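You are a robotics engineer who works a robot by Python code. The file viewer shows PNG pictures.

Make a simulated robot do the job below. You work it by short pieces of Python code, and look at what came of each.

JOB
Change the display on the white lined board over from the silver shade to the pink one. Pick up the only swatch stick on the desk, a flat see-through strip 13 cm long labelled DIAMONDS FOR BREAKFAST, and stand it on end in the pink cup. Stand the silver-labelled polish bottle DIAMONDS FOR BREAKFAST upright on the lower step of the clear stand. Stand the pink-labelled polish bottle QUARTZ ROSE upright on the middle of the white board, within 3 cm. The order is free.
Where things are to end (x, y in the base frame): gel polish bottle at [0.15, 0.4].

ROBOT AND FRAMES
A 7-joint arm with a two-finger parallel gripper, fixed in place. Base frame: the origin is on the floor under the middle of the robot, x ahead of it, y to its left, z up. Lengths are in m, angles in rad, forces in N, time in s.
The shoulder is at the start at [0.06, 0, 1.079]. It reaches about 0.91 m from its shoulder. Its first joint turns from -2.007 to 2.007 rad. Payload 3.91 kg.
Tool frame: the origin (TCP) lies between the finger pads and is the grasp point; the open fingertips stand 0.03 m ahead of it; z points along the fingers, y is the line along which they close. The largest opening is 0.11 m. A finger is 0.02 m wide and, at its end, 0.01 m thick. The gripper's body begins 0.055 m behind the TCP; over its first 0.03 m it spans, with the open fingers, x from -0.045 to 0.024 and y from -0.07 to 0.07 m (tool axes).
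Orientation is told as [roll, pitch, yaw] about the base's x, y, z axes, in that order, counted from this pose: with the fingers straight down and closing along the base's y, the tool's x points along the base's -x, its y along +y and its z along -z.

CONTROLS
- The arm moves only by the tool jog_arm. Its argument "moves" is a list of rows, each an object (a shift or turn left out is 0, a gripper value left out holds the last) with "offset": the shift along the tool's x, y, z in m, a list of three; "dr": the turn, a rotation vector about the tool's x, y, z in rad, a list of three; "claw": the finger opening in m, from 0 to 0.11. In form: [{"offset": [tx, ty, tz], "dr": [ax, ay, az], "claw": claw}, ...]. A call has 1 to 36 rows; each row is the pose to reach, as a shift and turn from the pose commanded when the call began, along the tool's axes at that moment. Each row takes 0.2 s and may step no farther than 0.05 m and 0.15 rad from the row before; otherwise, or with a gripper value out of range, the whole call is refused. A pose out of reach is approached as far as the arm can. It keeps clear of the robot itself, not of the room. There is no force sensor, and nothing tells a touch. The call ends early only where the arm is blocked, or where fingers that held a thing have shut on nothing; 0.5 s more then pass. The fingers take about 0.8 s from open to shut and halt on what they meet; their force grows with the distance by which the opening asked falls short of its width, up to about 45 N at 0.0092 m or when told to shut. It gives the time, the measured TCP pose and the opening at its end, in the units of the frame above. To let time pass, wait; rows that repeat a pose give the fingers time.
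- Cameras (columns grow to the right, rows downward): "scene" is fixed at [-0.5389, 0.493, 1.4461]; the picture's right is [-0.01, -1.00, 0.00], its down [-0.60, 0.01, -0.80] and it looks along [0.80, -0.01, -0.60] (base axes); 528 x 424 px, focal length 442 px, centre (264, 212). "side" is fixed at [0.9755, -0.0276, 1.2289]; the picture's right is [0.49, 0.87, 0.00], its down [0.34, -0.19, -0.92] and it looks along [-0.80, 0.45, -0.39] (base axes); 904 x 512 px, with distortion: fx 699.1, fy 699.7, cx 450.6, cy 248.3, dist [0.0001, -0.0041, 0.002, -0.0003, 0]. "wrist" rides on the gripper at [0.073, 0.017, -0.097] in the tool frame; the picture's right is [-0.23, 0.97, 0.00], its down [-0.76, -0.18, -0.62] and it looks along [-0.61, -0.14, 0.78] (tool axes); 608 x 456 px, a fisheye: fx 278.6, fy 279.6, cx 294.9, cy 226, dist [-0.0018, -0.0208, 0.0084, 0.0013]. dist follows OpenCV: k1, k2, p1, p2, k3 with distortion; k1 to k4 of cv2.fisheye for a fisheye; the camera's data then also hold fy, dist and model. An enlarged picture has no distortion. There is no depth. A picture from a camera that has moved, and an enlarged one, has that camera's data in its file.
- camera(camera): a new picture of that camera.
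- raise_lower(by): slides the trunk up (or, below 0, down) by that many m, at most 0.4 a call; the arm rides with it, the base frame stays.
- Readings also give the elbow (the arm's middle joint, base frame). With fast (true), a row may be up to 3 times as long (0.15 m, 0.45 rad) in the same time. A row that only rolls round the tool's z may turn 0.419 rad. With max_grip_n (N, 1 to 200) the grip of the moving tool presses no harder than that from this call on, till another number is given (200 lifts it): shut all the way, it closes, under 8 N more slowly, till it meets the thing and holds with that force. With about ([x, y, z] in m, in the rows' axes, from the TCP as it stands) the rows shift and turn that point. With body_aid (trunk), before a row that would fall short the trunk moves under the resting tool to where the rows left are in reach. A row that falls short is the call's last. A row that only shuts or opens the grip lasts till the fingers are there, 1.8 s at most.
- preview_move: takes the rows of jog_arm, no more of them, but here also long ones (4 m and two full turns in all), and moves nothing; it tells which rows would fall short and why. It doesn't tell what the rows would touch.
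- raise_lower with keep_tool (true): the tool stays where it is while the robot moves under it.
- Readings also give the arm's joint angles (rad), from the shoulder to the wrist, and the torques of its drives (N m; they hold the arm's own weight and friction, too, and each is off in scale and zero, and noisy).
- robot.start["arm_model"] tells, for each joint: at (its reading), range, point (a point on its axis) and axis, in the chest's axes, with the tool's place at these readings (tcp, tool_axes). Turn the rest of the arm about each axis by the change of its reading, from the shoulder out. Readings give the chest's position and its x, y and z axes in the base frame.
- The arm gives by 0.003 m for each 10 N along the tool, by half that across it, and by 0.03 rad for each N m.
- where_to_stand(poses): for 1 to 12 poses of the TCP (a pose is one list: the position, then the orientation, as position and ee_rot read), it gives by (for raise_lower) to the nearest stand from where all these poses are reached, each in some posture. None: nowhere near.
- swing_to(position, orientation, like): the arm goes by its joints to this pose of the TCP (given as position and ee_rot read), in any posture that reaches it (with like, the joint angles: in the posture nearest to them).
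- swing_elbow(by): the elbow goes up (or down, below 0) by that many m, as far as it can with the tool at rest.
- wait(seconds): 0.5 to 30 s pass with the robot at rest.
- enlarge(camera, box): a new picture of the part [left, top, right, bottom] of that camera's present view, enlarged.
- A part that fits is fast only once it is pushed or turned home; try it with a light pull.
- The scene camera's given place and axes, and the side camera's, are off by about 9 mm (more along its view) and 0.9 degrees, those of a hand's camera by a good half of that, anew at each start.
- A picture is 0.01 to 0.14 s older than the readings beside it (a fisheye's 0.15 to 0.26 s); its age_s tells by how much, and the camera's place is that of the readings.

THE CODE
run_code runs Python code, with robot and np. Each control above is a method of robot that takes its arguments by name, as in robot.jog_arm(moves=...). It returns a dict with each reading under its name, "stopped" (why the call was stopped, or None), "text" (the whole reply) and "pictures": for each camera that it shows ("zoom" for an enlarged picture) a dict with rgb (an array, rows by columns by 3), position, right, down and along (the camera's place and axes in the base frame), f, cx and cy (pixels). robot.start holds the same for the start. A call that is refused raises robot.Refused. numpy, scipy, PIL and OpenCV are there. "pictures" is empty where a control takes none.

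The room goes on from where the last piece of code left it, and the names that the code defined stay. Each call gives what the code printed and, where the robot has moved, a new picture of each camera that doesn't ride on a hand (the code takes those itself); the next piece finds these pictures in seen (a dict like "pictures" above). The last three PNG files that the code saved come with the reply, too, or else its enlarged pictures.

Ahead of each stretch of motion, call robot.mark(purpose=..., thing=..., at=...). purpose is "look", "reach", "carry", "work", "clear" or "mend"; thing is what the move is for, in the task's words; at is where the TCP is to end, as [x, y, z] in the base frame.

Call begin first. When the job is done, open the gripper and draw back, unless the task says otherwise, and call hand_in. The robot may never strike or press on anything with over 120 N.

Request:
begin()

```text
The code runs in /workdir/runs/start0.
time: 0.0
position: [0.6005, 0.2568, 1.1248]
ee_rot: [0.0, 0.0, 0.0]
finger_gap: 0.11
joint angles: [-0.445, 0.719, -0.002, 1.03, 0.002, 1.393, 0.443]
joint torques: [-0.14, -22.05, -0.41, -6.7, -0.27, -0.08, -0.02]
elbow: [0.3186, 0.1214, 1.3475]
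trunk travel left (down, up): [-0.664, 0.326]
chest position: [-0.0002, 0.0002, 1.0797]
chest axes: [[1.0, 0.0, -0.0002], [0.0, 1.0, -0.0001], [0.0002, 0.0001, 1.0]]
at 0 s; pictures: scene, side
```

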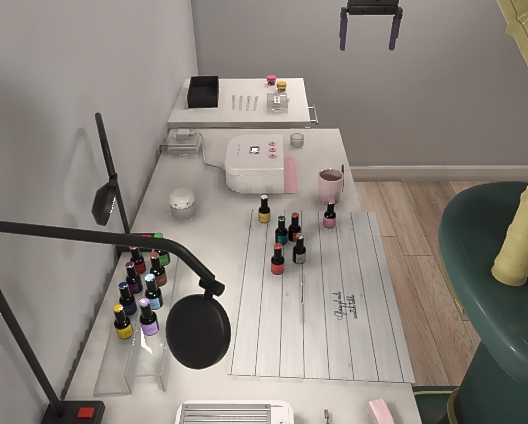

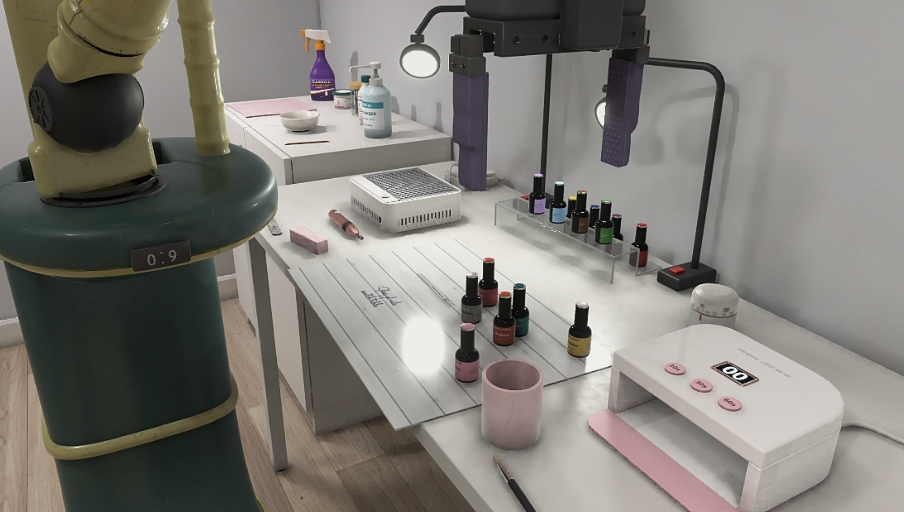

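```python
print(robot.start.keys())
for k,v in robot.start.items():
    if k not in('pictures',): print(k, v)
from PIL import Image
def sv(p,name):
    Image.fromarray(p['rgb']).save(name)
z1=robot.enlarge(camera='side',box=[400,230,620,400])['pictures']['zoom']; sv(z1,'a.png')
z2=robot.enlarge(camera='scene',box=[220,160,420,390])['pictures']['zoom']; sv(z2,'b.png')
w=robot.camera(camera='wrist')['pictures']['wrist']; sv(w,'c.png')
for p in (z1,z2,w): print({k:(v.shape if k=='rgb' else v) for k,v in p.items()})
```

```text
dict_keys(['stopped', 'text', 'time', 'position', 'ee_rot', 'finger_gap', 'joint angles', 'joint torques', 'elbow', 'trunk travel left (down, up)', 'chest position', 'chest axes', 'pictures', 'arm_model'])
stopped None
text time: 0.0
position: [0.6005, 0.2568, 1.1248]
ee_rot: [0.0, 0.0, 0.0]
finger_gap: 0.11
joint angles: [-0.445, 0.719, -0.002, 1.03, 0.002, 1.393, 0.443]
joint torques: [-0.14, -22.05, -0.41, -6.7, -0.27, -0.08, -0.02]
elbow: [0.3186, 0.1214, 1.3475]
trunk travel left (down, up): [-0.664, 0.326]
chest position: [-0.0002, 0.0002, 1.0797]
chest axes: [[1.0, 0.0, -0.0002], [0.0, 1.0, -0.0001], [0.0002, 0.0001, 1.0]]
time 0.0
position [0.6005, 0.2568, 1.1248]
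ee_rot [0.0, 0.0, 0.0]
finger_gap 0.11
joint angles [-0.445, 0.719, -0.002, 1.03, 0.002, 1.393, 0.443]
joint torques [-0.14, -22.05, -0.41, -6.7, -0.27, -0.08, -0.02]
elbow [0.3186, 0.1214, 1.3475]
trunk travel left (down, up) [-0.664, 0.326]
chest position [-0.0002, 0.0002, 1.0797]
chest axes [[1.0, 0.0, -0.0002], [0.0, 1.0, -0.0001], [0.0002, 0.0001, 1.0]]
arm_model {'at': [-0.44506, 0.71873, -0.00087, 1.03044, 0.00087, 1.3926, 0.44419], 'range': [[-1.95477, 1.95477], [-0.31416, 2.70526], [-2.56563, 2.56563], [0.03491, 2.56563], [-2.86234, 2.86234], [-2.00713, 2.00713], [-3.00197, 3.00197]], 'point': [[0.0598, -0.0001, -0.0998], [0.0598, -0.0001, 0.0002], [0.129, 0.0329, 0.088], [0.3161, 0.1221, 0.268], [0.4107, 0.1671, 0.2873], [0.5989, 0.2567, 0.2497], [0.5989, 0.2568, 0.1797]], 'axis': [[0.0002, 0.0001, -1.0], [-0.4305, 0.9026, 0.0], [0.5941, 0.2834, 0.7528], [-0.4298, 0.9029, -0.0006], [0.8887, 0.4229, -0.1772], [-0.4297, 0.903, 0.0003], [0.0, 0.0003, -1.0]], 'slides': [False, False, False, False, False, False, False], 'tcp': [0.5989, 0.2568, 0.0447], 'tool_axes': [[-1.0, -0.0001, 0.0], [-0.0001, 1.0, 0.0003], [0.0, 0.0003, -1.0]]}
{'position': array([ 0.9755, -0.0276,  1.2289]), 'right': array([0.4928, 0.8701, 0.    ]), 'down': array([ 0.3352, -0.1899, -0.9228]), 'along': array([-0.803 ,  0.4548, -0.3853]), 'f': 2113.1, 'cx': 272.3, 'cy': 55.4, 'age_s': 0.097, 'rgb': (513, 904, 3)}
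{'position': array([-0.5389,  0.493 ,  1.4461]), 'right': array([-0.0097, -1.    ,  0.    ]), 'down': array([-0.6018,  0.0058, -0.7986]), 'along': array([ 0.7986, -0.0077, -0.6018]), 'f': 815.2, 'cx': 160.8, 'cy': 95.9, 'age_s': 0.094, 'rgb': (424, 528, 3)}
{'position': array([0.5266, 0.2746, 1.2204]), 'right': array([2.269e-01, 9.740e-01, 3.000e-04]), 'down': array([ 0.7619, -0.1777,  0.6229]), 'along': array([ 0.6067, -0.1411, -0.7823]), 'f': 278.6, 'cx': 294.9, 'cy': 226.0, 'fy': 279.6, 'dist': array([-0.0018, -0.0208,  0.0084,  0.0013]), 'model': 'fisheye', 'age_s': 0.234, 'rgb': (456, 608, 3)}
at 0 s; pictures: a.png, b.png, c.png
```

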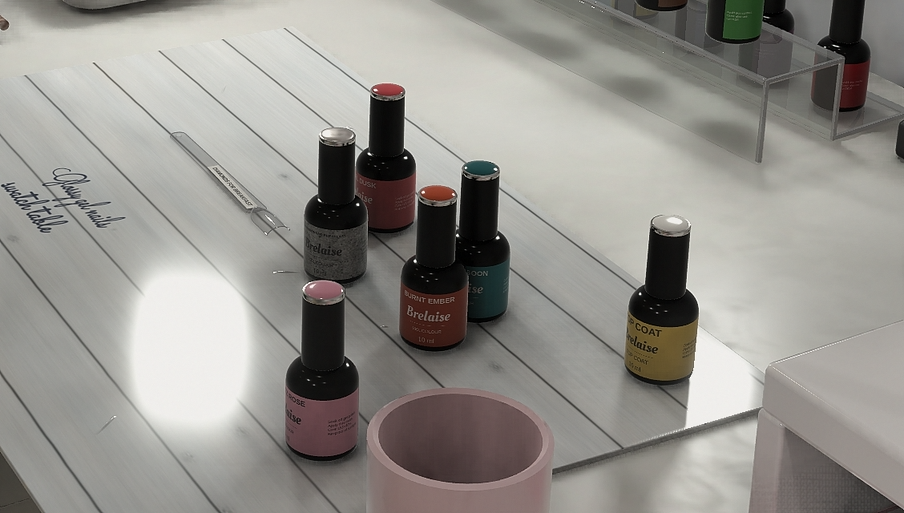

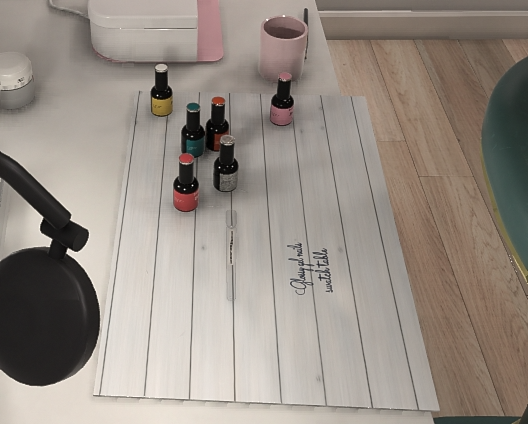

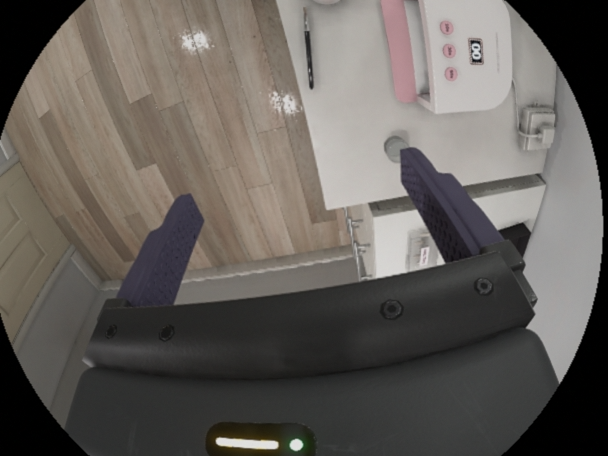

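```python
import cv2
def enl(cam,box,name=None):
    z=robot.enlarge(camera=cam,box=box)['pictures']['zoom']
    if name: sv(z,name)
    return z
def ray(p,u,v):
    f=p['f']; fy=p.get('fy',f)
    if 'dist' in p and p['dist'] is not None:
        K=np.array([[f,0,p['cx']],[0,fy,p['cy']],[0,0,1.]])
        pt=np.array([[[u,v]]],float)
        if p.get('model')=='fisheye':
            x,y=cv2.fisheye.undistortPoints(pt,K,np.array(p['dist'],float))[0,0]
        else:
            x,y=cv2.undistortPoints(pt,K,np.array(p['dist'],float))[0,0]
    else:
        x=(u-p['cx'])/f; y=(v-p['cy'])/fy
    d=x*np.array(p['right'])+y*np.array(p['down'])+np.array(p['along'])
    return np.array(p['position'],float), d/np.linalg.norm(d)
def proj(p,P):
    P=np.atleast_2d(np.array(P,float))
    R=np.array([p['right'],p['down'],p['along']])
    q=(P-np.array(p['position']))@R.T
    f=p['f']; fy=p.get('fy',f)
    K=np.array([[f,0,p['cx']],[0,fy,p['cy']],[0,0,1.]])
    if 'dist' in p and p['dist'] is not None:
        if p.get('model')=='fisheye':
            return cv2.fisheye.projectPoints(q[None],np.zeros(3),np.zeros(3),K,np.array(p['dist'],float))[0][0]
        return cv2.projectPoints(q,np.zeros(3),np.zeros(3),K,np.array(p['dist'],float))[0][:,0]
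    return np.c_[f*q[:,0]/q[:,2]+p['cx'],fy*q[:,1]/q[:,2]+p['cy']]
def tri(*obs):
    A=np.zeros((3,3));b=np.zeros(3);rs=[]
    for p,u,v in obs:
        o,d=ray(p,u,v); M=np.eye(3)-np.outer(d,d);A+=M;b+=M@o;rs.append((o,M))
    P=np.linalg.solve(A,b)
    return P,[float(np.linalg.norm(M@(P-o))) for o,M in rs]
def onz(p,u,v,z):
    o,d=ray(p,u,v); return o+d*(z-o[2])/d[2]
np.set_printoptions(precision=4,suppress=True)
S0=robot.start['pictures']['scene']; D0=robot.start['pictures']['side']
print({k:v for k,v in D0.items() if k!='rgb'})
z3=enl('side',[480,160,700,300],'a.png')
z4=enl('scene',[70,230,230,410],'b.png')
z5=enl('side',[390,250,540,335],'c.png')
```

```text
{'position': array([ 0.9755, -0.0276,  1.2289]), 'right': array([0.4928, 0.8701, 0.    ]), 'down': array([ 0.3352, -0.1899, -0.9228]), 'along': array([-0.803 ,  0.4548, -0.3853]), 'f': 699.1, 'cx': 450.6, 'cy': 248.3, 'fy': 699.7, 'dist': array([ 0.0001, -0.0041,  0.002 , -0.0003,  0.    ]), 'model': 'radial', 'age_s': 0.097}
at 0 s; pictures: a.png, b.png, c.png
```

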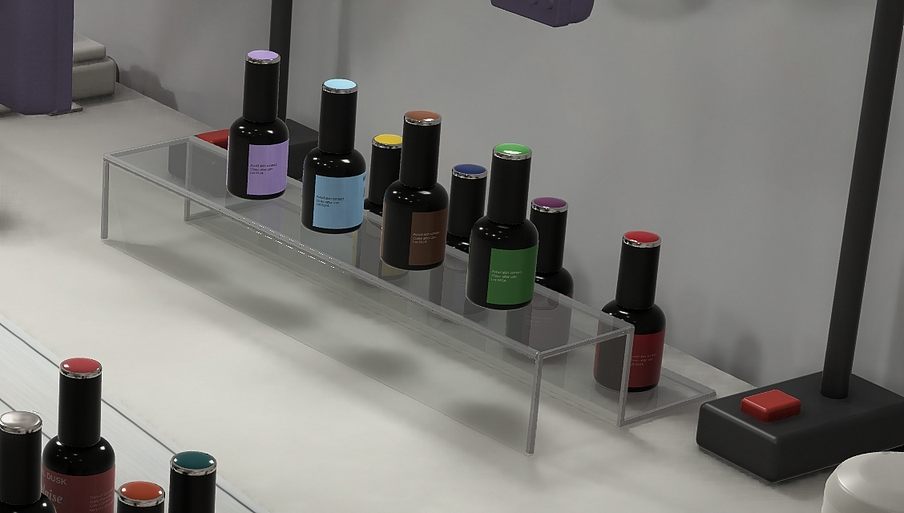

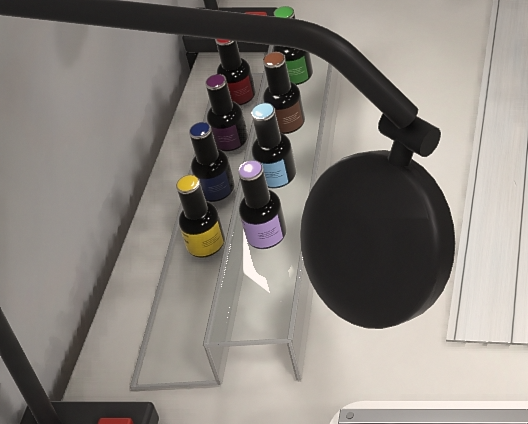

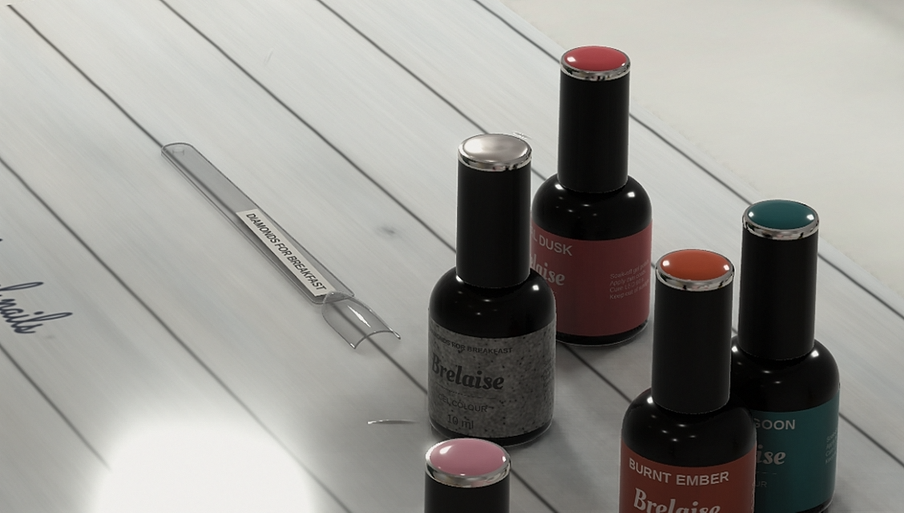

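```python
def T(name,*o):
    P,r=tri(*o); print(name,P,np.round(r,4)); return P
T('silver top',(z1,337,134),(z2,226.5,139))
T('pink top',(z1,323,290),(z2,285,76))
T('coral top',(z1,387,90),(z2,185.5,158))
T('ember top',(z1,437,193),(z2,218,100))
T('teal top',(z1,481,168),(z2,192,106))
T('yel top',(z1,670,223),(z2,161,67.5))
T('lilac top',(z3,262,55),(z4,251,168))
T('ltblue top',(z3,339,85),(z4,263,110))
T('brown top',(z3,422,116),(z4,274,59))
T('yellow top',(z3,387,139),(z4,188,182))
T('navy top',(z3,469,170),(z4,200,129))
T('purple top',(z3,549,203),(z4,216,80))
T('cup rim centre',(z1,461,436),(z2,285,26))
T('stick far end',(z5,172,148),(z2,230.5,300))
T('stick nail end',(z5,378,342),(z2,232,211))
T('stand top corner',(z3,105,157),(z4,292,342))
T('stand foot corner',(z3,104,238),(z4,300,379))
T('stand top corner2',(z3,190,138),(z4,206,345))
T('stand foot corner2',(z3,187,219),(z4,220,384))
T('board corner',(D0,290,268),(S0,414,382))
T('board corner',(D0,395,430),(S0,375,212))
T('board corner',(D0,453,239),(S0,227,374))
```

```text
silver top [0.2191 0.4192 0.8179] [0.0145 0.0145]
pink top [0.3451 0.3343 0.8206] [0.0163 0.0163]
coral top [0.1864 0.4685 0.8166] [0.0134 0.0134]
ember top [0.2957 0.4238 0.8191] [0.0141 0.0141]
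teal top [0.284  0.4564 0.8185] [0.013 0.013]
yel top [0.3694 0.4937 0.8192] [0.0124 0.0124]
lilac top [-0.009   0.7039  0.8595] [0.0087 0.0087]
ltblue top [0.0505 0.7062 0.8599] [0.0082 0.0082]
brown top [0.1093 0.7083 0.8605] [0.0082 0.0082]
yellow top [0.0174 0.7658 0.8135] [0.0079 0.0079]
navy top [0.0749 0.7703 0.8135] [0.008 0.008]
purple top [0.1324 0.7699 0.8146] [0.0078 0.0078]
cup rim centre [0.4642 0.3186 0.8248] [0.0163 0.0163]
stick far end [0.0359 0.4266 0.7438] [0.0156 0.0156]
stick nail end [0.169  0.4148 0.7464] [0.0163 0.0163]
stand top corner [-0.1033  0.6708  0.7833] [0.012 0.012]
stand foot corner [-0.1042  0.6715  0.7372] [0.0123 0.0123]
stand top corner2 [-0.1062  0.7296  0.7836] [0.0101 0.0101]
stand foot corner2 [-0.1074  0.7291  0.7363] [0.0113 0.0113]
board corner [-0.1004  0.2479  0.7471] [0.0202 0.0202]
board corner [0.391  0.2114 0.7499] [0.0196 0.0196]
board corner [-0.0768  0.5632  0.7404] [0.0095 0.0095]
at 0 s; pictures: none, as the robot has not moved
```

```python
f1=enl('side',[430,40,700,200],'a.png')
f2=enl('scene',[325,0,415,70],'b.png')
f3=enl('wrist',[100,100,560,400],'c.png')
tcp=np.array(robot.start['position'])
for p in (f1,f2,f3,w):
    print(proj(p,[tcp+[sx*0.01,sy,-0.03] for sy in(-0.065,-0.055,0.055,0.065) for sx in (-1,1)]).round(1).tolist())
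```

```text
[[91.2, 439.3], [140.9, 464.8], [132.9, 432.4], [183.7, 457.4], [543.6, 364.6], [602.4, 384.8], [577.0, 359.0], [636.4, 379.0]]
[[317.0, 311.6], [307.0, 297.1], [293.8, 311.6], [284.1, 297.2], [38.3, 312.4], [32.2, 298.0], [15.0, 312.5], [9.3, 298.0]]
[[113.2, 179.1], [125.0, 198.7], [125.0, 176.7], [136.0, 196.6], [271.7, 145.8], [271.5, 170.4], [286.7, 142.6], [285.3, 167.8]]
[[178.7, 199.9], [193.0, 226.7], [193.4, 196.0], [207.2, 223.7], [394.9, 154.4], [396.3, 187.5], [412.9, 151.7], [413.1, 184.6]]
at 0 s; pictures: a.png, b.png, c.png
```

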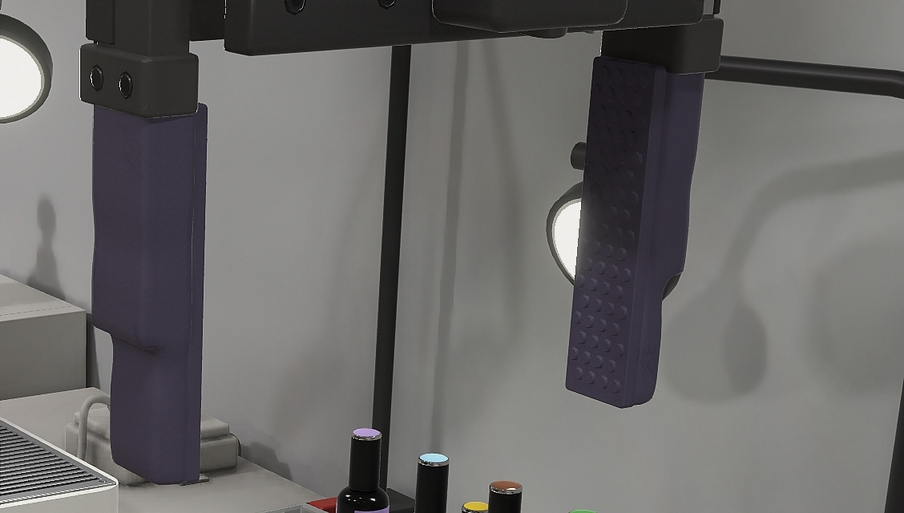

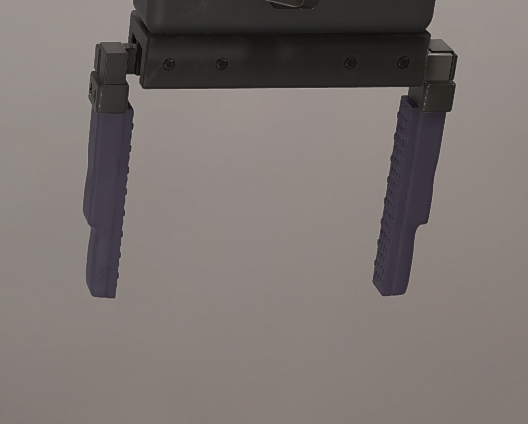

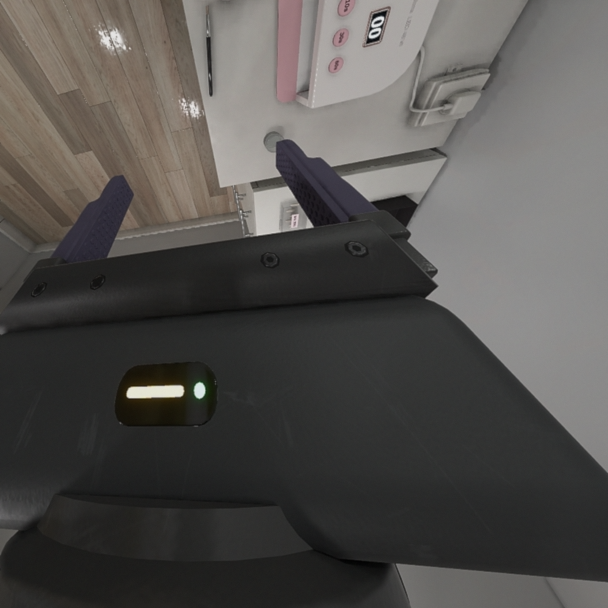

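```python
g1=enl('side',[470,320,830,512],'a.png')
g2=enl('scene',[225,125,355,215],'b.png')
g3=enl('wrist',[285,0,535,170],'c.png')
```

```text
at 0 s; pictures: a.png, b.png, c.png
```

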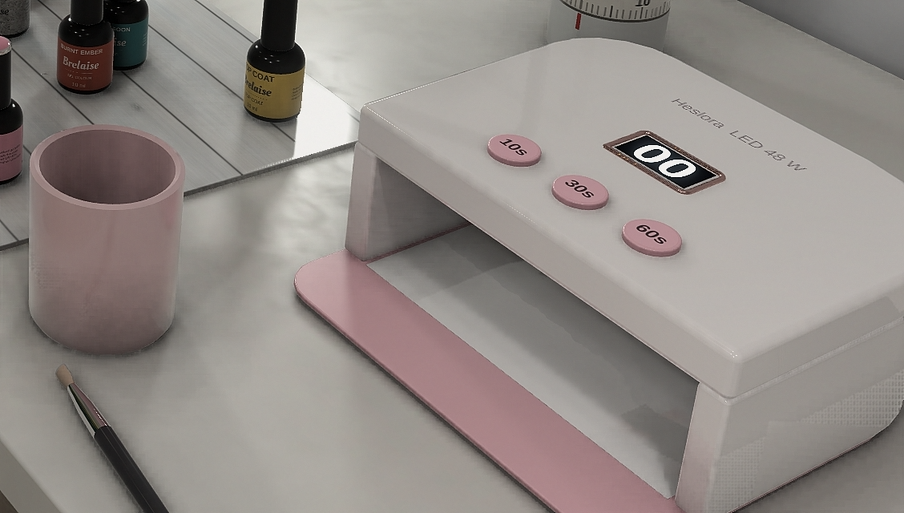

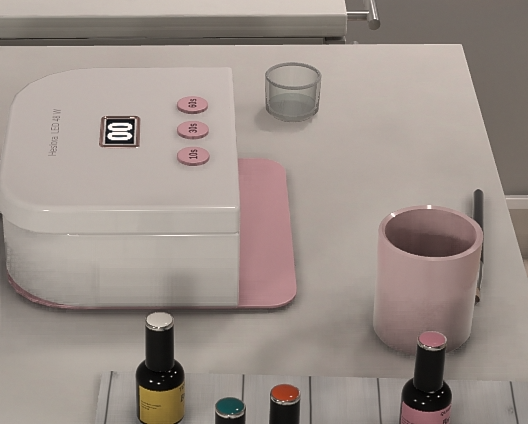

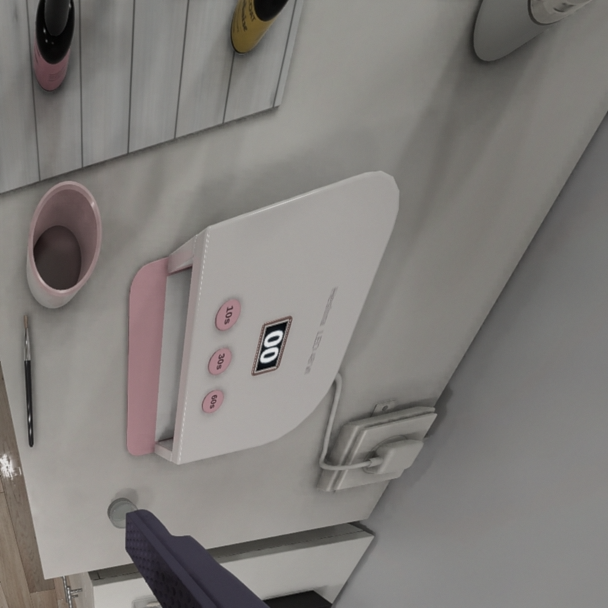

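```python
h1=enl('scene',[250,188,350,280],'a.png')
h2=enl('scene',[260,260,348,331],'b.png')
h3=enl('scene',[85,295,195,400],'c.png')
```

```text
at 0 s; pictures: a.png, b.png, c.png
```

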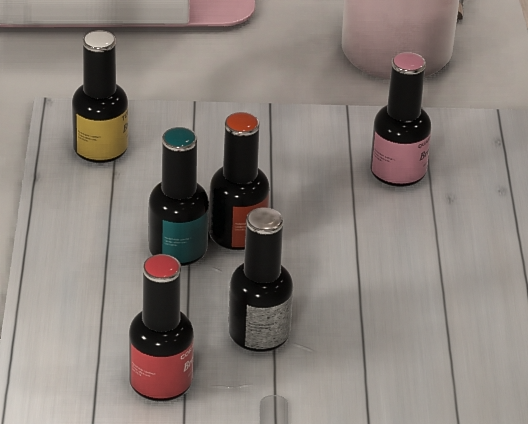

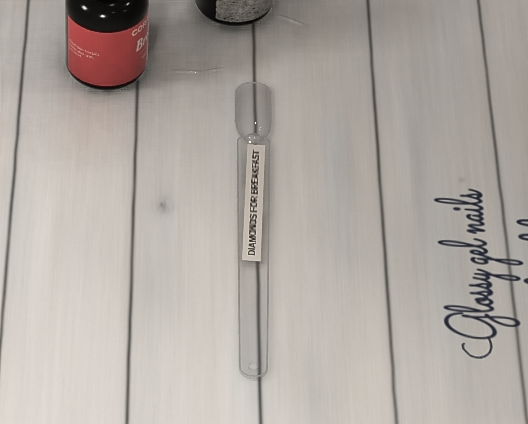

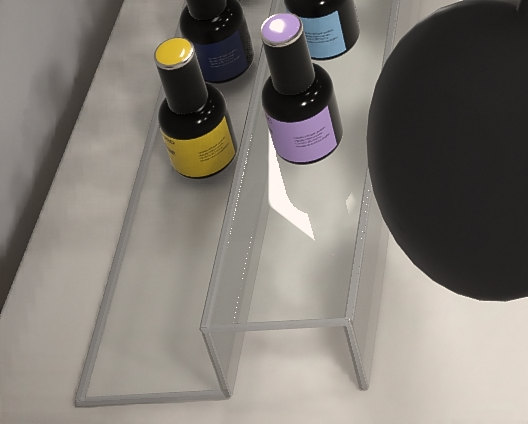

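```python
from scipy.optimize import least_squares
from scipy.spatial.transform import Rotation as Rot
def camid(p):
    pos=np.array(p['position'])
    if np.linalg.norm(pos-S0['position'])<1e-3: return 0
    if np.linalg.norm(pos-D0['position'])<1e-3: return 1
    return 2
CAL=np.zeros((3,6))
def fix(p,cal=None):
    cal=CAL if cal is None else cal
    c=cal[camid(p)]
    R=np.array([p['right'],p['down'],p['along']]).T
    U,_,Vt=np.linalg.svd(R); R=U@Vt
    R2=R@Rot.from_rotvec(c[3:]).as_matrix()
    q=dict(p); q['position']=np.array(p['position'])+R@c[:3]
    q['right'],q['down'],q['along']=R2.T
    return q
print(g3['along'],w['along'],g3['f'],g3['cx'],g3['cy'])
ties={
'silver':[(z5,495,149),(h1,265,218.5)],
'pink':[(z5,468,456),(h1,409,61)],
'coral':[(z5,595.5,59),(h1,162,265)],
'ember':[(z5,695.5,266),(h1,241.5,121.5)],
'teal':[(z5,780.5,215),(h1,179.5,137)],
'topcoat':[(z1,670,223),(h1,99.5,39)],
'lilac':[(z3,262,55),(h3,282,28)],
'ltblue':[(z3,339,85),(z4,263,110)],
'brown':[(z3,422,116),(z4,274,59)],
'yellow':[(z3,387,139),(h3,173.5,51.5)],
'navy':[(z3,469,170),(z4,200,129)],
'purple':[(z3,549,203),(z4,216,80)],
'cup':[(g1,106.5,167),(g2,430,231.5),(g3,64,238)],
'b10':[(g1,514,147),(g2,193.5,155),(g3,229,314.5)],
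'b30':[(g1,580,189),(g2,193,129),(g3,220.5,361.5)],
'b60':[(g1,652,235),(g2,192.5,104),(g3,213,402)],
'disp':[(g1,665,161),(g2,120,131),(g3,272,346)],
'st_top1':[(z3,105,157),(h3,351,321)],
'st_foot1':[(z3,104,239),(h3,365,390)],
'st_top2':[(z3,190,137),(h3,204,327)],
'bc1':[(D0,290,268),(z2,439,411)],
'bc2':[(D0,395,430),(z2,365.5,96)],
'bc3':[(z1,311,26),(z2,93,395)],
'bc4':[(h1,35,97),(g3,279,106)],
'brush_tip':[(g1,58,366),(g3,26,313)],
'brush_end':[(g2,479,190),(g3,31,446)],
'desk_corner':[(g2,461,44),(g3,45,578)],
'stick0':[(z5,173,146),(h2,253,377)],
'label0':[(z5,248,210),(h2,252,261)],
'label1':[(z5,323,293),(h2,256,145)],
}
known=[ # pic,u,v, tcp-relative (sx, sy)
(f1,566,389,-1,1),(f1,622,407,1,1),(f1,195,483,1,-1),
(f2,116,297,-1,1),(f2,382,295.5,-1,-1),(f2,373,283,1,-1),
(f3,276,142,-1,1),(f3,276,165,1,1),(f3,123,175,-1,-1),(f3,134,194,1,-1)]
groups=[['silver','pink','coral','ember','teal','topcoat'],['lilac','ltblue','brown'],['yellow','navy','purple'],['b10','b30','b60'],['bc1','bc2','bc3','bc4'],['st_foot1','desk_corner']]
def BA():
    names=list(ties)
    P0=np.array([tri(*[(fix(p),u,v) for p,u,v in ties[n]])[0] for n in names])
    def res(x,verbose=False):
        cal=x[:18].reshape(3,6); g=x[18:21]; P=x[21:].reshape(-1,3); r=[]
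        sig=np.array([[.006,.006,.01,.011,.011,.011]]*2+[[.0035,.0035,.005,.006,.006,.006]])
        r+=list((cal/sig).ravel()); r+=list(g/0.0015)
        cache={}
        def F(p):
            if id(p) not in cache: cache[id(p)]=fix(p,cal)
            return cache[id(p)]
        for n,X in zip(names,P):
            for p,u,v in ties[n]:
                e=proj(F(p),X)[0]-[u,v]; s=1.2 if camid(p)<2 else max(1.2,0.002*p['f'])
                r+=list(e/s)
                if verbose and np.abs(e).max()>2: print(n,camid(p),e)
        for p,u,v,sx,sy in known:
            X=tcp+[sx*(0.01+g[0]),sy*(0.056+g[1]),-0.03+g[2]]
            e=proj(F(p),X)[0]-[u,v]; r+=list(e/2.5)
            if verbose: print('k',camid(p),e)
        for G in groups:
            z=np.array([P[names.index(n),2] for n in G]); r+=list((z-z.mean())/0.0005)
        return np.array(r)
    s=least_squares(res,np.r_[CAL.ravel(),0,0,0,P0.ravel()],loss='soft_l1',f_scale=2,x_scale=0.01)
    res(s.x,True)
    cov=np.linalg.inv(s.jac.T@s.jac); sd=np.sqrt(np.diag(cov))
    print(s.x[:18].reshape(3,6),s.x[18:21])
    PT={}
    for n,X,e in zip(names,s.x[21:].reshape(-1,3),sd[21:].reshape(-1,3)): print(n,X,e); PT[n]=X
    return s.x[:18].reshape(3,6),PT
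CAL,PT=BA()
```

```text
[ 0.6067 -0.1411 -0.7823] [ 0.6067 -0.1411 -0.7823] 277.5 12.7 594.9
cup 2 [1.2103 2.108 ]
bc3 1 [-2.3173  0.5426]
bc3 0 [-9.6907 -1.6157]
k 1 [0.0781 0.3719]
k 1 [-0.3319  1.9976]
k 1 [-0.1014 -1.612 ]
k 0 [-0.9416  0.7335]
k 0 [ 0.2241 -0.0755]
k 0 [-0.6209 -1.069 ]
k 2 [0.2899 0.0799]
k 2 [-0.2641  1.4039]
k 2 [-0.2312 -0.3124]
k 2 [-0.3932  0.1365]
[[-0.0095  0.0064  0.0144  0.0055 -0.0195 -0.0014]
 [-0.0002 -0.0017 -0.0044  0.0062 -0.0076 -0.0058]
 [-0.0006  0.002   0.0028  0.0002  0.0005  0.0001]] [-0.0005  0.0004  0.0003]
silver [0.2038 0.4358 0.8215] [0.0036 0.0023 0.0028]
pink [0.3306 0.3543 0.8217] [0.0026 0.0017 0.0028]
coral [0.1703 0.4845 0.8219] [0.0039 0.0027 0.0028]
ember [0.2791 0.4429 0.8216] [0.003  0.0022 0.0028]
teal [0.2665 0.4741 0.8217] [0.0032 0.0024 0.0028]
topcoat [0.3515 0.5142 0.8218] [0.0027 0.0025 0.0028]
lilac [-0.0272  0.7127  0.8698] [0.0057 0.0045 0.0027]
ltblue [0.0317 0.7164 0.8697] [0.0053 0.0044 0.0027]
brown [0.0897 0.7203 0.8696] [0.0049 0.0043 0.0027]
yellow [-0.0001  0.7747  0.8238] [0.0056 0.0048 0.0031]
navy [0.057  0.7804 0.8236] [0.0052 0.0048 0.0031]
purple [0.1138 0.7817 0.8237] [0.0048 0.0047 0.0031]
cup [0.4478 0.3416 0.8213] [0.0018 0.0013 0.0028]
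b10 [0.5328 0.4924 0.8316] [0.0016 0.0021 0.0028]
b30 [0.5691 0.4924 0.8316] [0.0015 0.0021 0.0028]
b60 [0.6057 0.4923 0.8316] [0.0015 0.0022 0.0028]
disp [0.5691 0.543  0.8298] [0.0017 0.0025 0.0029]
st_top1 [-0.1155  0.6779  0.7956] [0.0064 0.0045 0.0033]
st_foot1 [-0.1166  0.6791  0.7482] [0.0064 0.0045 0.0036]
st_top2 [-0.1192  0.7356  0.797 ] [0.0065 0.0048 0.0033]
bc1 [-0.1013  0.2571  0.7488] [0.006  0.0035 0.0034]
bc2 [0.3844 0.23   0.7487] [0.0027 0.0018 0.0034]
bc3 [-0.0827  0.5858  0.7486] [0.0062 0.0042 0.0034]
bc4 [0.4    0.5515 0.7486] [0.0026 0.0028 0.0034]
brush_tip [0.4776 0.3008 0.7526] [0.002  0.0015 0.0036]
brush_end [0.6187 0.2808 0.7518] [0.0024 0.0013 0.0037]
desk_corner [0.8669 0.2621 0.7483] [0.0045 0.0018 0.0036]
stick0 [0.025  0.4396 0.7503] [0.005  0.003  0.0034]
label0 [0.0735 0.4374 0.7512] [0.0046 0.0028 0.0033]
label1 [0.1267 0.4318 0.7512] [0.0042 0.0026 0.0033]
at 0 s; pictures: none, as the robot has not moved
```

```python
k1=enl('side',[380,0,760,300],'a.png')
k2=enl('scene',[0,100,270,424],'b.png')
k3=enl('side',[430,0,680,90],'c.png')
```

```text
at 0 s; pictures: a.png, b.png, c.png
```

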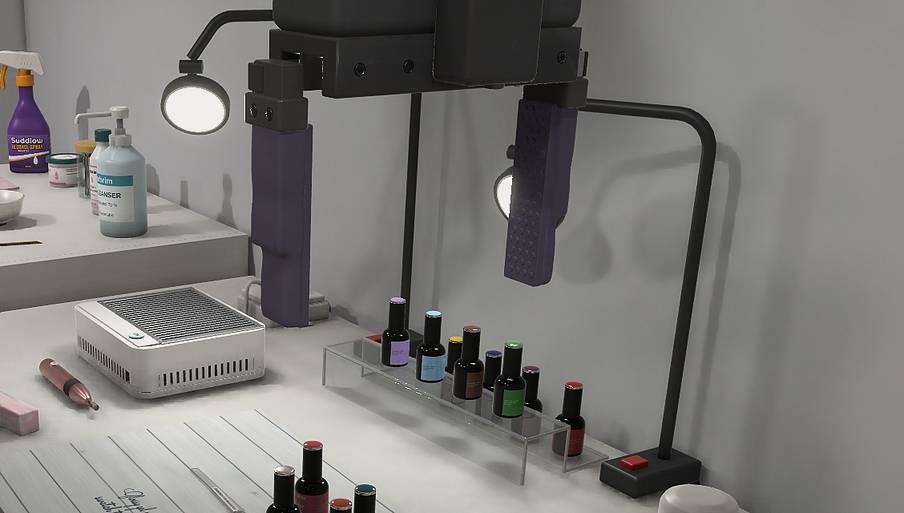

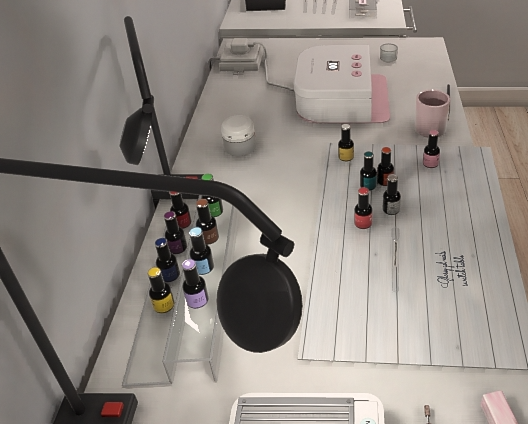

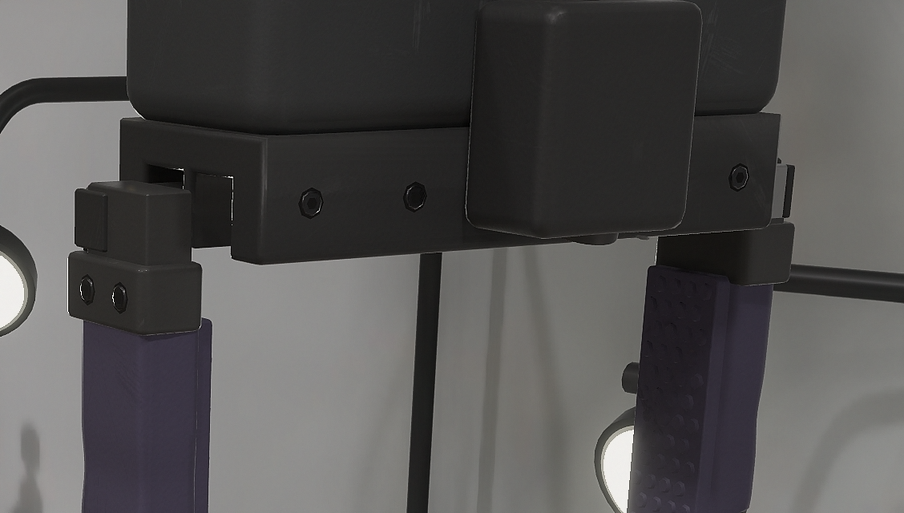

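```python
def T(name,*o):
    P,r=tri(*[(fix(p),u,v) for p,u,v in o]); print(name,P,np.round(r,4)); return P
def Z(name,p,u,v,z):
    P=onz(fix(p),u,v,z); print(name,P); return P
def onplane(p,u,v,ax,val):
    o,d=ray(fix(p),u,v); return o+d*(val-o[ax])/d[ax]
T('lamp1 head',(k1,195,104),(k2,259,303))
T('lamp1 hinge',(k1,191,67),(k2,278,243))
T('lamp1 bend',(k1,222,17),(k2,228,190))
T('lamp1 pole foot',(k1,404,332),(k2,76,403))
T('lamp2 head',(k1,531,198),(k2,135,135))
T('lamp2 corner',(k1,706,120),(k2,129,22))
T('lamp2 foot',(k1,664,458),(k2,170,182))
T('lamp2 hinge',(k1,520,152),(k2,148,103))
Z('low step outer corner',h3,76,403,0.750)
Z('low step inner corner',h3,226,393,0.750)
Z('low step far outer',z3,714,392,0.750)
Z('low step far inner',z3,624,420,0.750)
Z('up far',z3,538,354,0.797);Z('up far2',z3,632,328,0.797)
Z('wall/desk',h3,0,313,0.747);Z('wall/desk',h3,126,0,0.747)
Z('dust',k1,265,375,0.747);Z('dust',k1,138,398,0.747)
T('dust top',(k1,262,322),(k2,236,396))
for uv in [(133,12),(143,87),(410,87),(430,35),(133,0),(436,0),(90,105),(128,110),(84,215),(88,290),(116,297),(121,232),(457,55),(443,110)]:
    print(uv,onplane(f2,*uv,0,tcp[0]-0.015)-tcp)
for uv in [(265,262),(267,137),(779,115),(771,225)]:
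    print(uv,onplane(k3,*uv,0,tcp[0]+0.02)-tcp)
for uv in [(535,236),(683,226)]:
    print(uv,onplane(k3,*uv,0,tcp[0]+0.045)-tcp)
# bottle dims
q=fix(z5); d=(PT['silver']-q['position'])@q['along']; print('mm/px',d/q['f']*1000, 'cap',73*d/q['f'],'body',127*(d+0.02)/q['f'])
for z in np.arange(0.745,0.825,0.005): print(round(z,3),proj(q,[*PT['silver'][:2],z]))
q=fix(g1); d=(PT['cup']-q['position'])@q['along']; print('cup',155*d/q['f'],137*d/q['f'])
for uv in [(238,140),(270,140),(240,370),(267,370),(235,100),(272,100),(254,82),(253,378)]: Z(uv,h2,*uv,0.751)
```

```text
lamp1 head [-0.2372  0.5774  1.0592] [0.0004 0.0004]
lamp1 hinge [-0.2129  0.5613  1.1015] [0.0003 0.0003]
lamp1 bend [-0.2065  0.5954  1.1514] [0.0008 0.0008]
lamp1 pole foot [-0.1645  0.8302  0.7782] [0.003 0.003]
lamp2 head [0.0851 0.7873 0.9931] [0.0007 0.0007]
lamp2 corner [0.2482 0.8266 1.0825] [0.0035 0.0035]
lamp2 foot [0.2567 0.8281 0.7689] [0.0005 0.0005]
lamp2 hinge [0.0905 0.7622 1.0401] [0.0003 0.0003]
low step outer corner [-0.1237  0.797   0.75  ]
low step inner corner [-0.1192  0.7359  0.75  ]
low step far outer [0.1972 0.8174 0.75  ]
low step far inner [0.2008 0.7583 0.75  ]
up far [0.2061 0.6973 0.797 ]
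up far2 [0.2033 0.7543 0.797 ]
wall/desk [-0.0799  0.8448  0.747 ]
wall/desk [0.1018 0.8434 0.747 ]
dust [-0.1826  0.6389  0.747 ]
dust [-0.1852  0.4745  0.747 ]
dust top [-0.1769  0.6332  0.8164] [0.0022 0.0022]
(133, 12) [-0.015   0.0611  0.0829]
(143, 87) [-0.015   0.0543  0.0551]
(410, 87) [-0.015  -0.053   0.0541]
(430, 35) [-0.015  -0.0577  0.0734]
(133, 0) [-0.015   0.0616  0.0873]
(436, 0) [-0.015  -0.0579  0.0862]
(90, 105) [-0.015   0.075   0.0484]
(128, 110) [-0.015   0.0594  0.0464]
(84, 215) [-0.015   0.0735  0.0056]
(88, 290) [-0.015   0.069  -0.0248]
(116, 297) [-0.015   0.057  -0.0278]
(121, 232) [-0.015   0.0575 -0.0013]
(457, 55) [-0.015  -0.0697  0.0659]
(443, 110) [-0.015  -0.0677  0.0453]
(265, 262) [ 0.02   -0.052   0.0555]
(267, 137) [ 0.02   -0.0523  0.0751]
(779, 115) [0.02   0.0578 0.075 ]
(771, 225) [0.02   0.0587 0.0558]
(535, 236) [ 0.045  -0.0164  0.0602]
(683, 226) [0.045  0.0148 0.0602]
mm/px 0.23528865169501142 cap 0.017176071573735834 body 0.030484568874692263
0.745 [[490.4801 436.7846]]
0.75 [[490.7642 418.4799]]
0.755 [[491.0494 400.1068]]
0.76 [[491.3356 381.665 ]]
0.765 [[491.6229 363.154 ]]
0.77 [[491.9113 344.5736]]
0.775 [[492.2008 325.9233]]
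0.78 [[492.4913 307.2027]]
0.785 [[492.783  288.4114]]
0.79 [[493.0757 269.549 ]]
0.795 [[493.3696 250.6151]]
0.8 [[493.6646 231.6093]]
0.805 [[493.9607 212.5312]]
0.81 [[494.2579 193.3804]]
0.815 [[494.5563 174.1565]]
0.82 [[494.8558 154.859 ]]
cup 0.06639738947303725 0.05868672488907163
(238, 140) [0.1297 0.4386 0.751 ]
(270, 140) [0.1297 0.4273 0.751 ]
(240, 370) [0.0274 0.4439 0.751 ]
(267, 370) [0.0274 0.4352 0.751 ]
(235, 100) [0.1495 0.4386 0.751 ]
(272, 100) [0.1495 0.4252 0.751 ]
(254, 82) [0.1587 0.4311 0.751 ]
(253, 378) [0.0241 0.4399 0.751 ]
at 0 s; pictures: none, as the robot has not moved
```

```python
AM=robot.start['arm_model']
q0=np.array(AM['at']); AX=np.array(AM['axis']); AX/=np.linalg.norm(AX,axis=1)[:,None]; AP=np.array(AM['point']); RNG=np.array(AM['range'])
R0=np.diag([-1.,1,-1])
def fk(q,chest=np.array([0,0,1.0797]),full=False):
    R=np.eye(3);t=np.zeros(3);ax=[];pts=[]
    for i in range(7):
        ax.append(R@AX[i]);pts.append(R@AP[i]+t+chest)
        Ri=Rot.from_rotvec(AX[i]*(q[i]-q0[i])).as_matrix()
        t=t+R@(AP[i]-Ri@AP[i]); R=R@Ri
    p=R@np.array(AM['tcp'])+t+chest; Rt=R@np.array(AM['tool_axes']).T
    return (p,Rt,np.array(ax),np.array(pts)) if full else (p,Rt)
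def ik(p,R,q,chest=np.array([0,0,1.0797]),it=60):
    q=np.array(q,float)
    for _ in range(it):
        pc,Rc,ax,pts=fk(q,chest,True)
        e=np.r_[p-pc,0.3*Rot.from_matrix(R@Rc.T).as_rotvec()]
        if np.linalg.norm(e)<1e-5: break
        J=np.r_[np.cross(ax,pc-pts).T,0.3*ax.T]
        dq=J.T@np.linalg.solve(J@J.T+1e-4*np.eye(6),e)
        q=np.clip(q+dq*min(1,0.2/np.abs(dq).max()),RNG[:,0],RNG[:,1])
    return q,np.linalg.norm(e)
def RR(psi,th,roll=0): return Rot.from_euler('xyz',[roll,-th,psi],degrees=True).as_matrix()@R0
def eul(R): return Rot.from_matrix(R@R0.T).as_euler('xyz')
def fromeul(e): return Rot.from_euler('xyz',e).as_matrix()@R0
def gboxes(gap):
    g=gap/2
    return {'fingL':([-.01,g,-.003],[.01,g+.013,.03]),'fingR':([-.01,-g-.013,-.003],[.01,-g,.03]),
     'fingL2':([-.012,g,-.055],[.012,g+.019,.002]),'fingR2':([-.012,-g-.019,-.055],[.012,-g,.002]),
     'rail':([-.021,-.061,-.075],[.021,.061,-.055]),'body':([-.026,-.062,-.135],[.026,.062,-.075]),
     'box':([-.046,-.02,-.1],[-.02,.02,-.058]),'cam':([.02,-.02,-.135],[.1,.045,-.08]),'wrist':([-.055,-.06,-.26],[.055,.06,-.135])}
def cyl(c,r,z0,z1,n=24,m=8):
    a=np.linspace(0,2*np.pi,n,endpoint=False)
    return np.array([[c[0]+r*np.cos(t),c[1]+r*np.sin(t),z] for t in a for z in np.linspace(z0,z1,m)])
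def bottle(top): return np.r_[cyl(top,.009,top[2]-.034,top[2]),cyl(top,.0158,top[2]-.073,top[2]-.036)]
def sph(c,r):
    v=np.random.default_rng(0).normal(size=(300,3)); return np.array(c)+r*v/np.linalg.norm(v,axis=1)[:,None]
def seg(a,b,n=60): return np.linspace(a,b,n)
def mkobs():
    O={n:bottle(PT[n]) for n in ['silver','pink','coral','ember','teal','topcoat','lilac','ltblue','brown','yellow','navy','purple']}
    O['green']=bottle(2*PT['brown']-PT['ltblue'])
    O['upper']=np.concatenate([seg([-.117,.678+d,.797],[.205,.698+d,.797],80) for d in np.linspace(0,.058,8)]+[seg([-.119,.736,z],[.203,.756,z],80) for z in np.linspace(.755,.797,6)])
    O['lamp1']=np.r_[sph([-.237,.577,1.059],.045),sph([-.213,.561,1.1],.02),seg([-.213,.561,1.1],[-.2065,.595,1.151]),seg([-.2065,.595,1.151],[-.165,.83,1.16]),cyl([-.165,.83],.008,.77,1.16,8,40)]
    O['lamp2']=np.r_[sph([.085,.787,.993],.045),sph([.09,.762,1.04],.02),seg([.1,.765,1.09],[.248,.827,1.09]),cyl([.257,.828],.008,.77,1.09,8,40)]
    O['wall']=np.array([[x,.85,z] for x in np.arange(-.3,.3,.01) for z in np.arange(.75,1.2,.01)])
    O['dust']=np.array([[x,y,.82] for x in np.arange(-.35,-.175,.01) for y in np.arange(.47,.645,.01)])
    O['cup']=np.r_[cyl(PT['cup'],.0335,.75,PT['cup'][2],48),cyl(PT['cup'],.029,.75,PT['cup'][2],48)]
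    O['uv']=np.array([[x,y,.833] for x in np.arange(.46,.68,.01) for y in np.arange(.45,.64,.01)])
    return O
OBS=mkobs()
def clear(p,R,gap,skip=(),top=3):
    out=[]
    B=gboxes(gap)
    for n,P in OBS.items():
        if n in skip: continue
        L=(P-p)@R
        best=min((np.linalg.norm(np.maximum(0,np.maximum(np.array(lo)-L,L-np.array(hi))),axis=1).min(),b) for b,(lo,hi) in B.items())
        out.append((round(float(best[0]),4),n,best[1]))
    return sorted(out)[:top]
qs,_=ik(np.array([0.2,0.42,0.83]),RR(80,35),q0); print(qs)
for xg in(-0.075,-0.085):
  for th in (30,35,40,45):
    for psi in (60,70,80,90):
        R=RR(psi,th); G=np.array([xg,0.7665+0.066*(xg+.12),0.809]); p=G-0.018*R[:,2]
        q,e=ik(p,R,qs)
        print(xg,th,psi,round(e,4),q.round(2),clear(p,R,0.035,top=3))
```

```text
[-1.1045  0.8436  0.1069  2.381  -0.0959 -0.6774 -0.1518]
-0.075 30 60 0.0 [-1.95  1.62 -1.03  0.28  0.68  0.99  0.81] [(0.0051, 'lilac', 'rail'), (0.0091, 'upper', 'fingR'), (0.0266, 'lamp1', 'wrist')]
-0.075 30 70 0.0297 [-1.95  1.47 -0.66  0.61  0.42  0.73  0.55] [(0.0, 'lilac', 'rail'), (0.0127, 'upper', 'fingR'), (0.0223, 'lamp1', 'wrist')]
-0.075 30 80 0.0109 [-1.95  1.41 -0.55  0.72  0.46  0.61  0.28] [(0.0, 'lilac', 'rail'), (0.0166, 'upper', 'fingR'), (0.0302, 'yellow', 'fingR')]
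-0.075 30 90 0.0 [-1.91  1.36 -0.4   0.78  0.44  0.53  0.02] [(0.0, 'lilac', 'rail'), (0.021, 'upper', 'fingR'), (0.0299, 'yellow', 'fingR')]
-0.075 35 60 0.0681 [-1.95  1.49 -0.69  0.6   0.26  0.73  0.89] [(0.0056, 'lilac', 'rail'), (0.0093, 'upper', 'fingR'), (0.0246, 'lamp1', 'wrist')]
-0.075 35 70 0.0508 [-1.95  1.41 -0.54  0.77  0.2   0.54  0.67] [(0.0, 'lilac', 'rail'), (0.0127, 'upper', 'fingR'), (0.0234, 'lamp1', 'wrist')]
-0.075 35 80 0.0284 [-1.95  1.36 -0.49  0.86  0.35  0.42  0.34] [(0.0, 'lilac', 'rail'), (0.0164, 'upper', 'fingR'), (0.0303, 'yellow', 'fingR')]
-0.075 35 90 0.0 [-1.93  1.33 -0.4   0.92  0.51  0.36 -0.05] [(0.0, 'lilac', 'rail'), (0.0205, 'upper', 'fingR2'), (0.0297, 'yellow', 'fingR')]
-0.075 40 60 0.1223 [-1.95  1.45 -0.68  0.78  0.12  0.57  1.  ] [(0.0066, 'lilac', 'rail'), (0.0094, 'upper', 'fingR'), (0.019, 'dust', 'cam')]
-0.075 40 70 0.0964 [-1.95  1.38 -0.57  0.9   0.12  0.39  0.78] [(0.0, 'lilac', 'rail'), (0.0125, 'upper', 'fingR'), (0.0166, 'dust', 'cam')]
-0.075 40 80 0.0603 [-1.95  1.34 -0.5   0.98  0.33  0.27  0.37] [(0.0, 'lilac', 'rail'), (0.016, 'upper', 'fingR'), (0.0302, 'yellow', 'fingR')]
-0.075 40 90 0.0 [-1.94  1.3  -0.37  1.02  0.58  0.19 -0.14] [(0.0, 'lilac', 'rail'), (0.0188, 'upper', 'fingR2'), (0.0295, 'yellow', 'fingR')]
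-0.075 45 60 0.279 [-1.95  1.44 -0.89  1.11  0.41  0.36  0.89] [(0.0079, 'lilac', 'rail'), (0.0086, 'dust', 'cam'), (0.0093, 'upper', 'fingR')]
-0.075 45 70 0.2077 [-1.95  1.39 -0.75  1.11  0.44  0.22  0.61] [(0.0, 'lilac', 'rail'), (0.0101, 'dust', 'cam'), (0.0122, 'upper', 'fingR')]
-0.075 45 80 0.1117 [-1.95  1.34 -0.58  1.09  0.56  0.12  0.21] [(0.0, 'lilac', 'rail'), (0.0151, 'upper', 'fingR2'), (0.0301, 'yellow', 'fingR')]
-0.075 45 90 0.0 [-1.92  1.28 -0.29  1.1   0.62  0.02 -0.24] [(0.0, 'lilac', 'rail'), (0.0172, 'upper', 'fingR2'), (0.0293, 'yellow', 'fingR')]
-0.085 30 60 0.0016 [-1.94  1.63 -1.04  0.22  0.68  1.02  0.85] [(0.009, 'upper', 'fingR'), (0.0124, 'lilac', 'rail'), (0.0216, 'lamp1', 'wrist')]
-0.085 30 70 0.0342 [-1.95  1.48 -0.65  0.58  0.4   0.74  0.59] [(0.0046, 'lilac', 'rail'), (0.0126, 'upper', 'fingR'), (0.017, 'lamp1', 'wrist')]
-0.085 30 80 0.0156 [-1.95  1.41 -0.53  0.7   0.42  0.62  0.32] [(0.0, 'lilac', 'rail'), (0.0167, 'upper', 'fingR'), (0.0288, 'lamp1', 'wrist')]
-0.085 30 90 0.0 [-1.93  1.37 -0.43  0.77  0.46  0.55  0.04] [(0.0, 'lilac', 'rail'), (0.0209, 'upper', 'fingR'), (0.0397, 'yellow', 'fingR')]
-0.085 35 60 0.0717 [-1.95  1.5  -0.69  0.57  0.24  0.75  0.91] [(0.0092, 'upper', 'fingR'), (0.0132, 'lilac', 'rail'), (0.0209, 'lamp1', 'wrist')]
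-0.085 35 70 0.055 [-1.95  1.41 -0.52  0.75  0.16  0.56  0.71] [(0.0047, 'lilac', 'rail'), (0.0126, 'upper', 'fingR'), (0.0195, 'dust', 'cam')]
-0.085 35 80 0.0338 [-1.95  1.37 -0.47  0.85  0.29  0.43  0.39] [(0.0, 'lilac', 'rail'), (0.0165, 'upper', 'fingR'), (0.0292, 'dust', 'cam')]
-0.085 35 90 0.0008 [-1.95  1.34 -0.42  0.91  0.52  0.37 -0.03] [(0.0, 'lilac', 'rail'), (0.0205, 'upper', 'fingR'), (0.0395, 'yellow', 'fingR')]
-0.085 40 60 0.1324 [-1.95  1.45 -0.68  0.77  0.11  0.59  1.02] [(0.0093, 'upper', 'fingR'), (0.0143, 'lilac', 'rail'), (0.0148, 'dust', 'cam')]
-0.085 40 70 0.1061 [-1.95  1.39 -0.57  0.89  0.09  0.4   0.81] [(0.0052, 'lilac', 'rail'), (0.0105, 'dust', 'cam'), (0.0125, 'upper', 'fingR')]
-0.085 40 80 0.0689 [-1.95  1.34 -0.5   0.97  0.27  0.27  0.43] [(0.0, 'lilac', 'rail'), (0.016, 'upper', 'fingR'), (0.0263, 'dust', 'cam')]
-0.085 40 90 0.007 [-1.95  1.31 -0.38  1.01  0.56  0.2  -0.1 ] [(0.0, 'lilac', 'rail'), (0.0188, 'upper', 'fingR2'), (0.0394, 'yellow', 'fingR')]
-0.085 45 60 0.0 [-1.89  1.41  0.06  0.74  2.07 -0.71 -1.55] [(0.0047, 'dust', 'cam'), (0.0092, 'upper', 'fingR'), (0.0162, 'lilac', 'rail')]
-0.085 45 70 0.231 [-1.95  1.39 -0.77  1.13  0.46  0.22  0.61] [(0.0008, 'dust', 'cam'), (0.0059, 'lilac', 'rail'), (0.0122, 'upper', 'fingR')]
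-0.085 45 80 0.1282 [-1.95  1.34 -0.58  1.09  0.51  0.12  0.27] [(0.0, 'lilac', 'rail'), (0.0151, 'upper', 'fingR2'), (0.0239, 'dust', 'cam')]
-0.085 45 90 0.0 [-1.95  1.29 -0.32  1.09  0.66  0.04 -0.24] [(0.0, 'lilac', 'rail'), (0.0172, 'upper', 'fingR2'), (0.0392, 'yellow', 'fingR')]
at 0 s; pictures: none, as the robot has not moved
```

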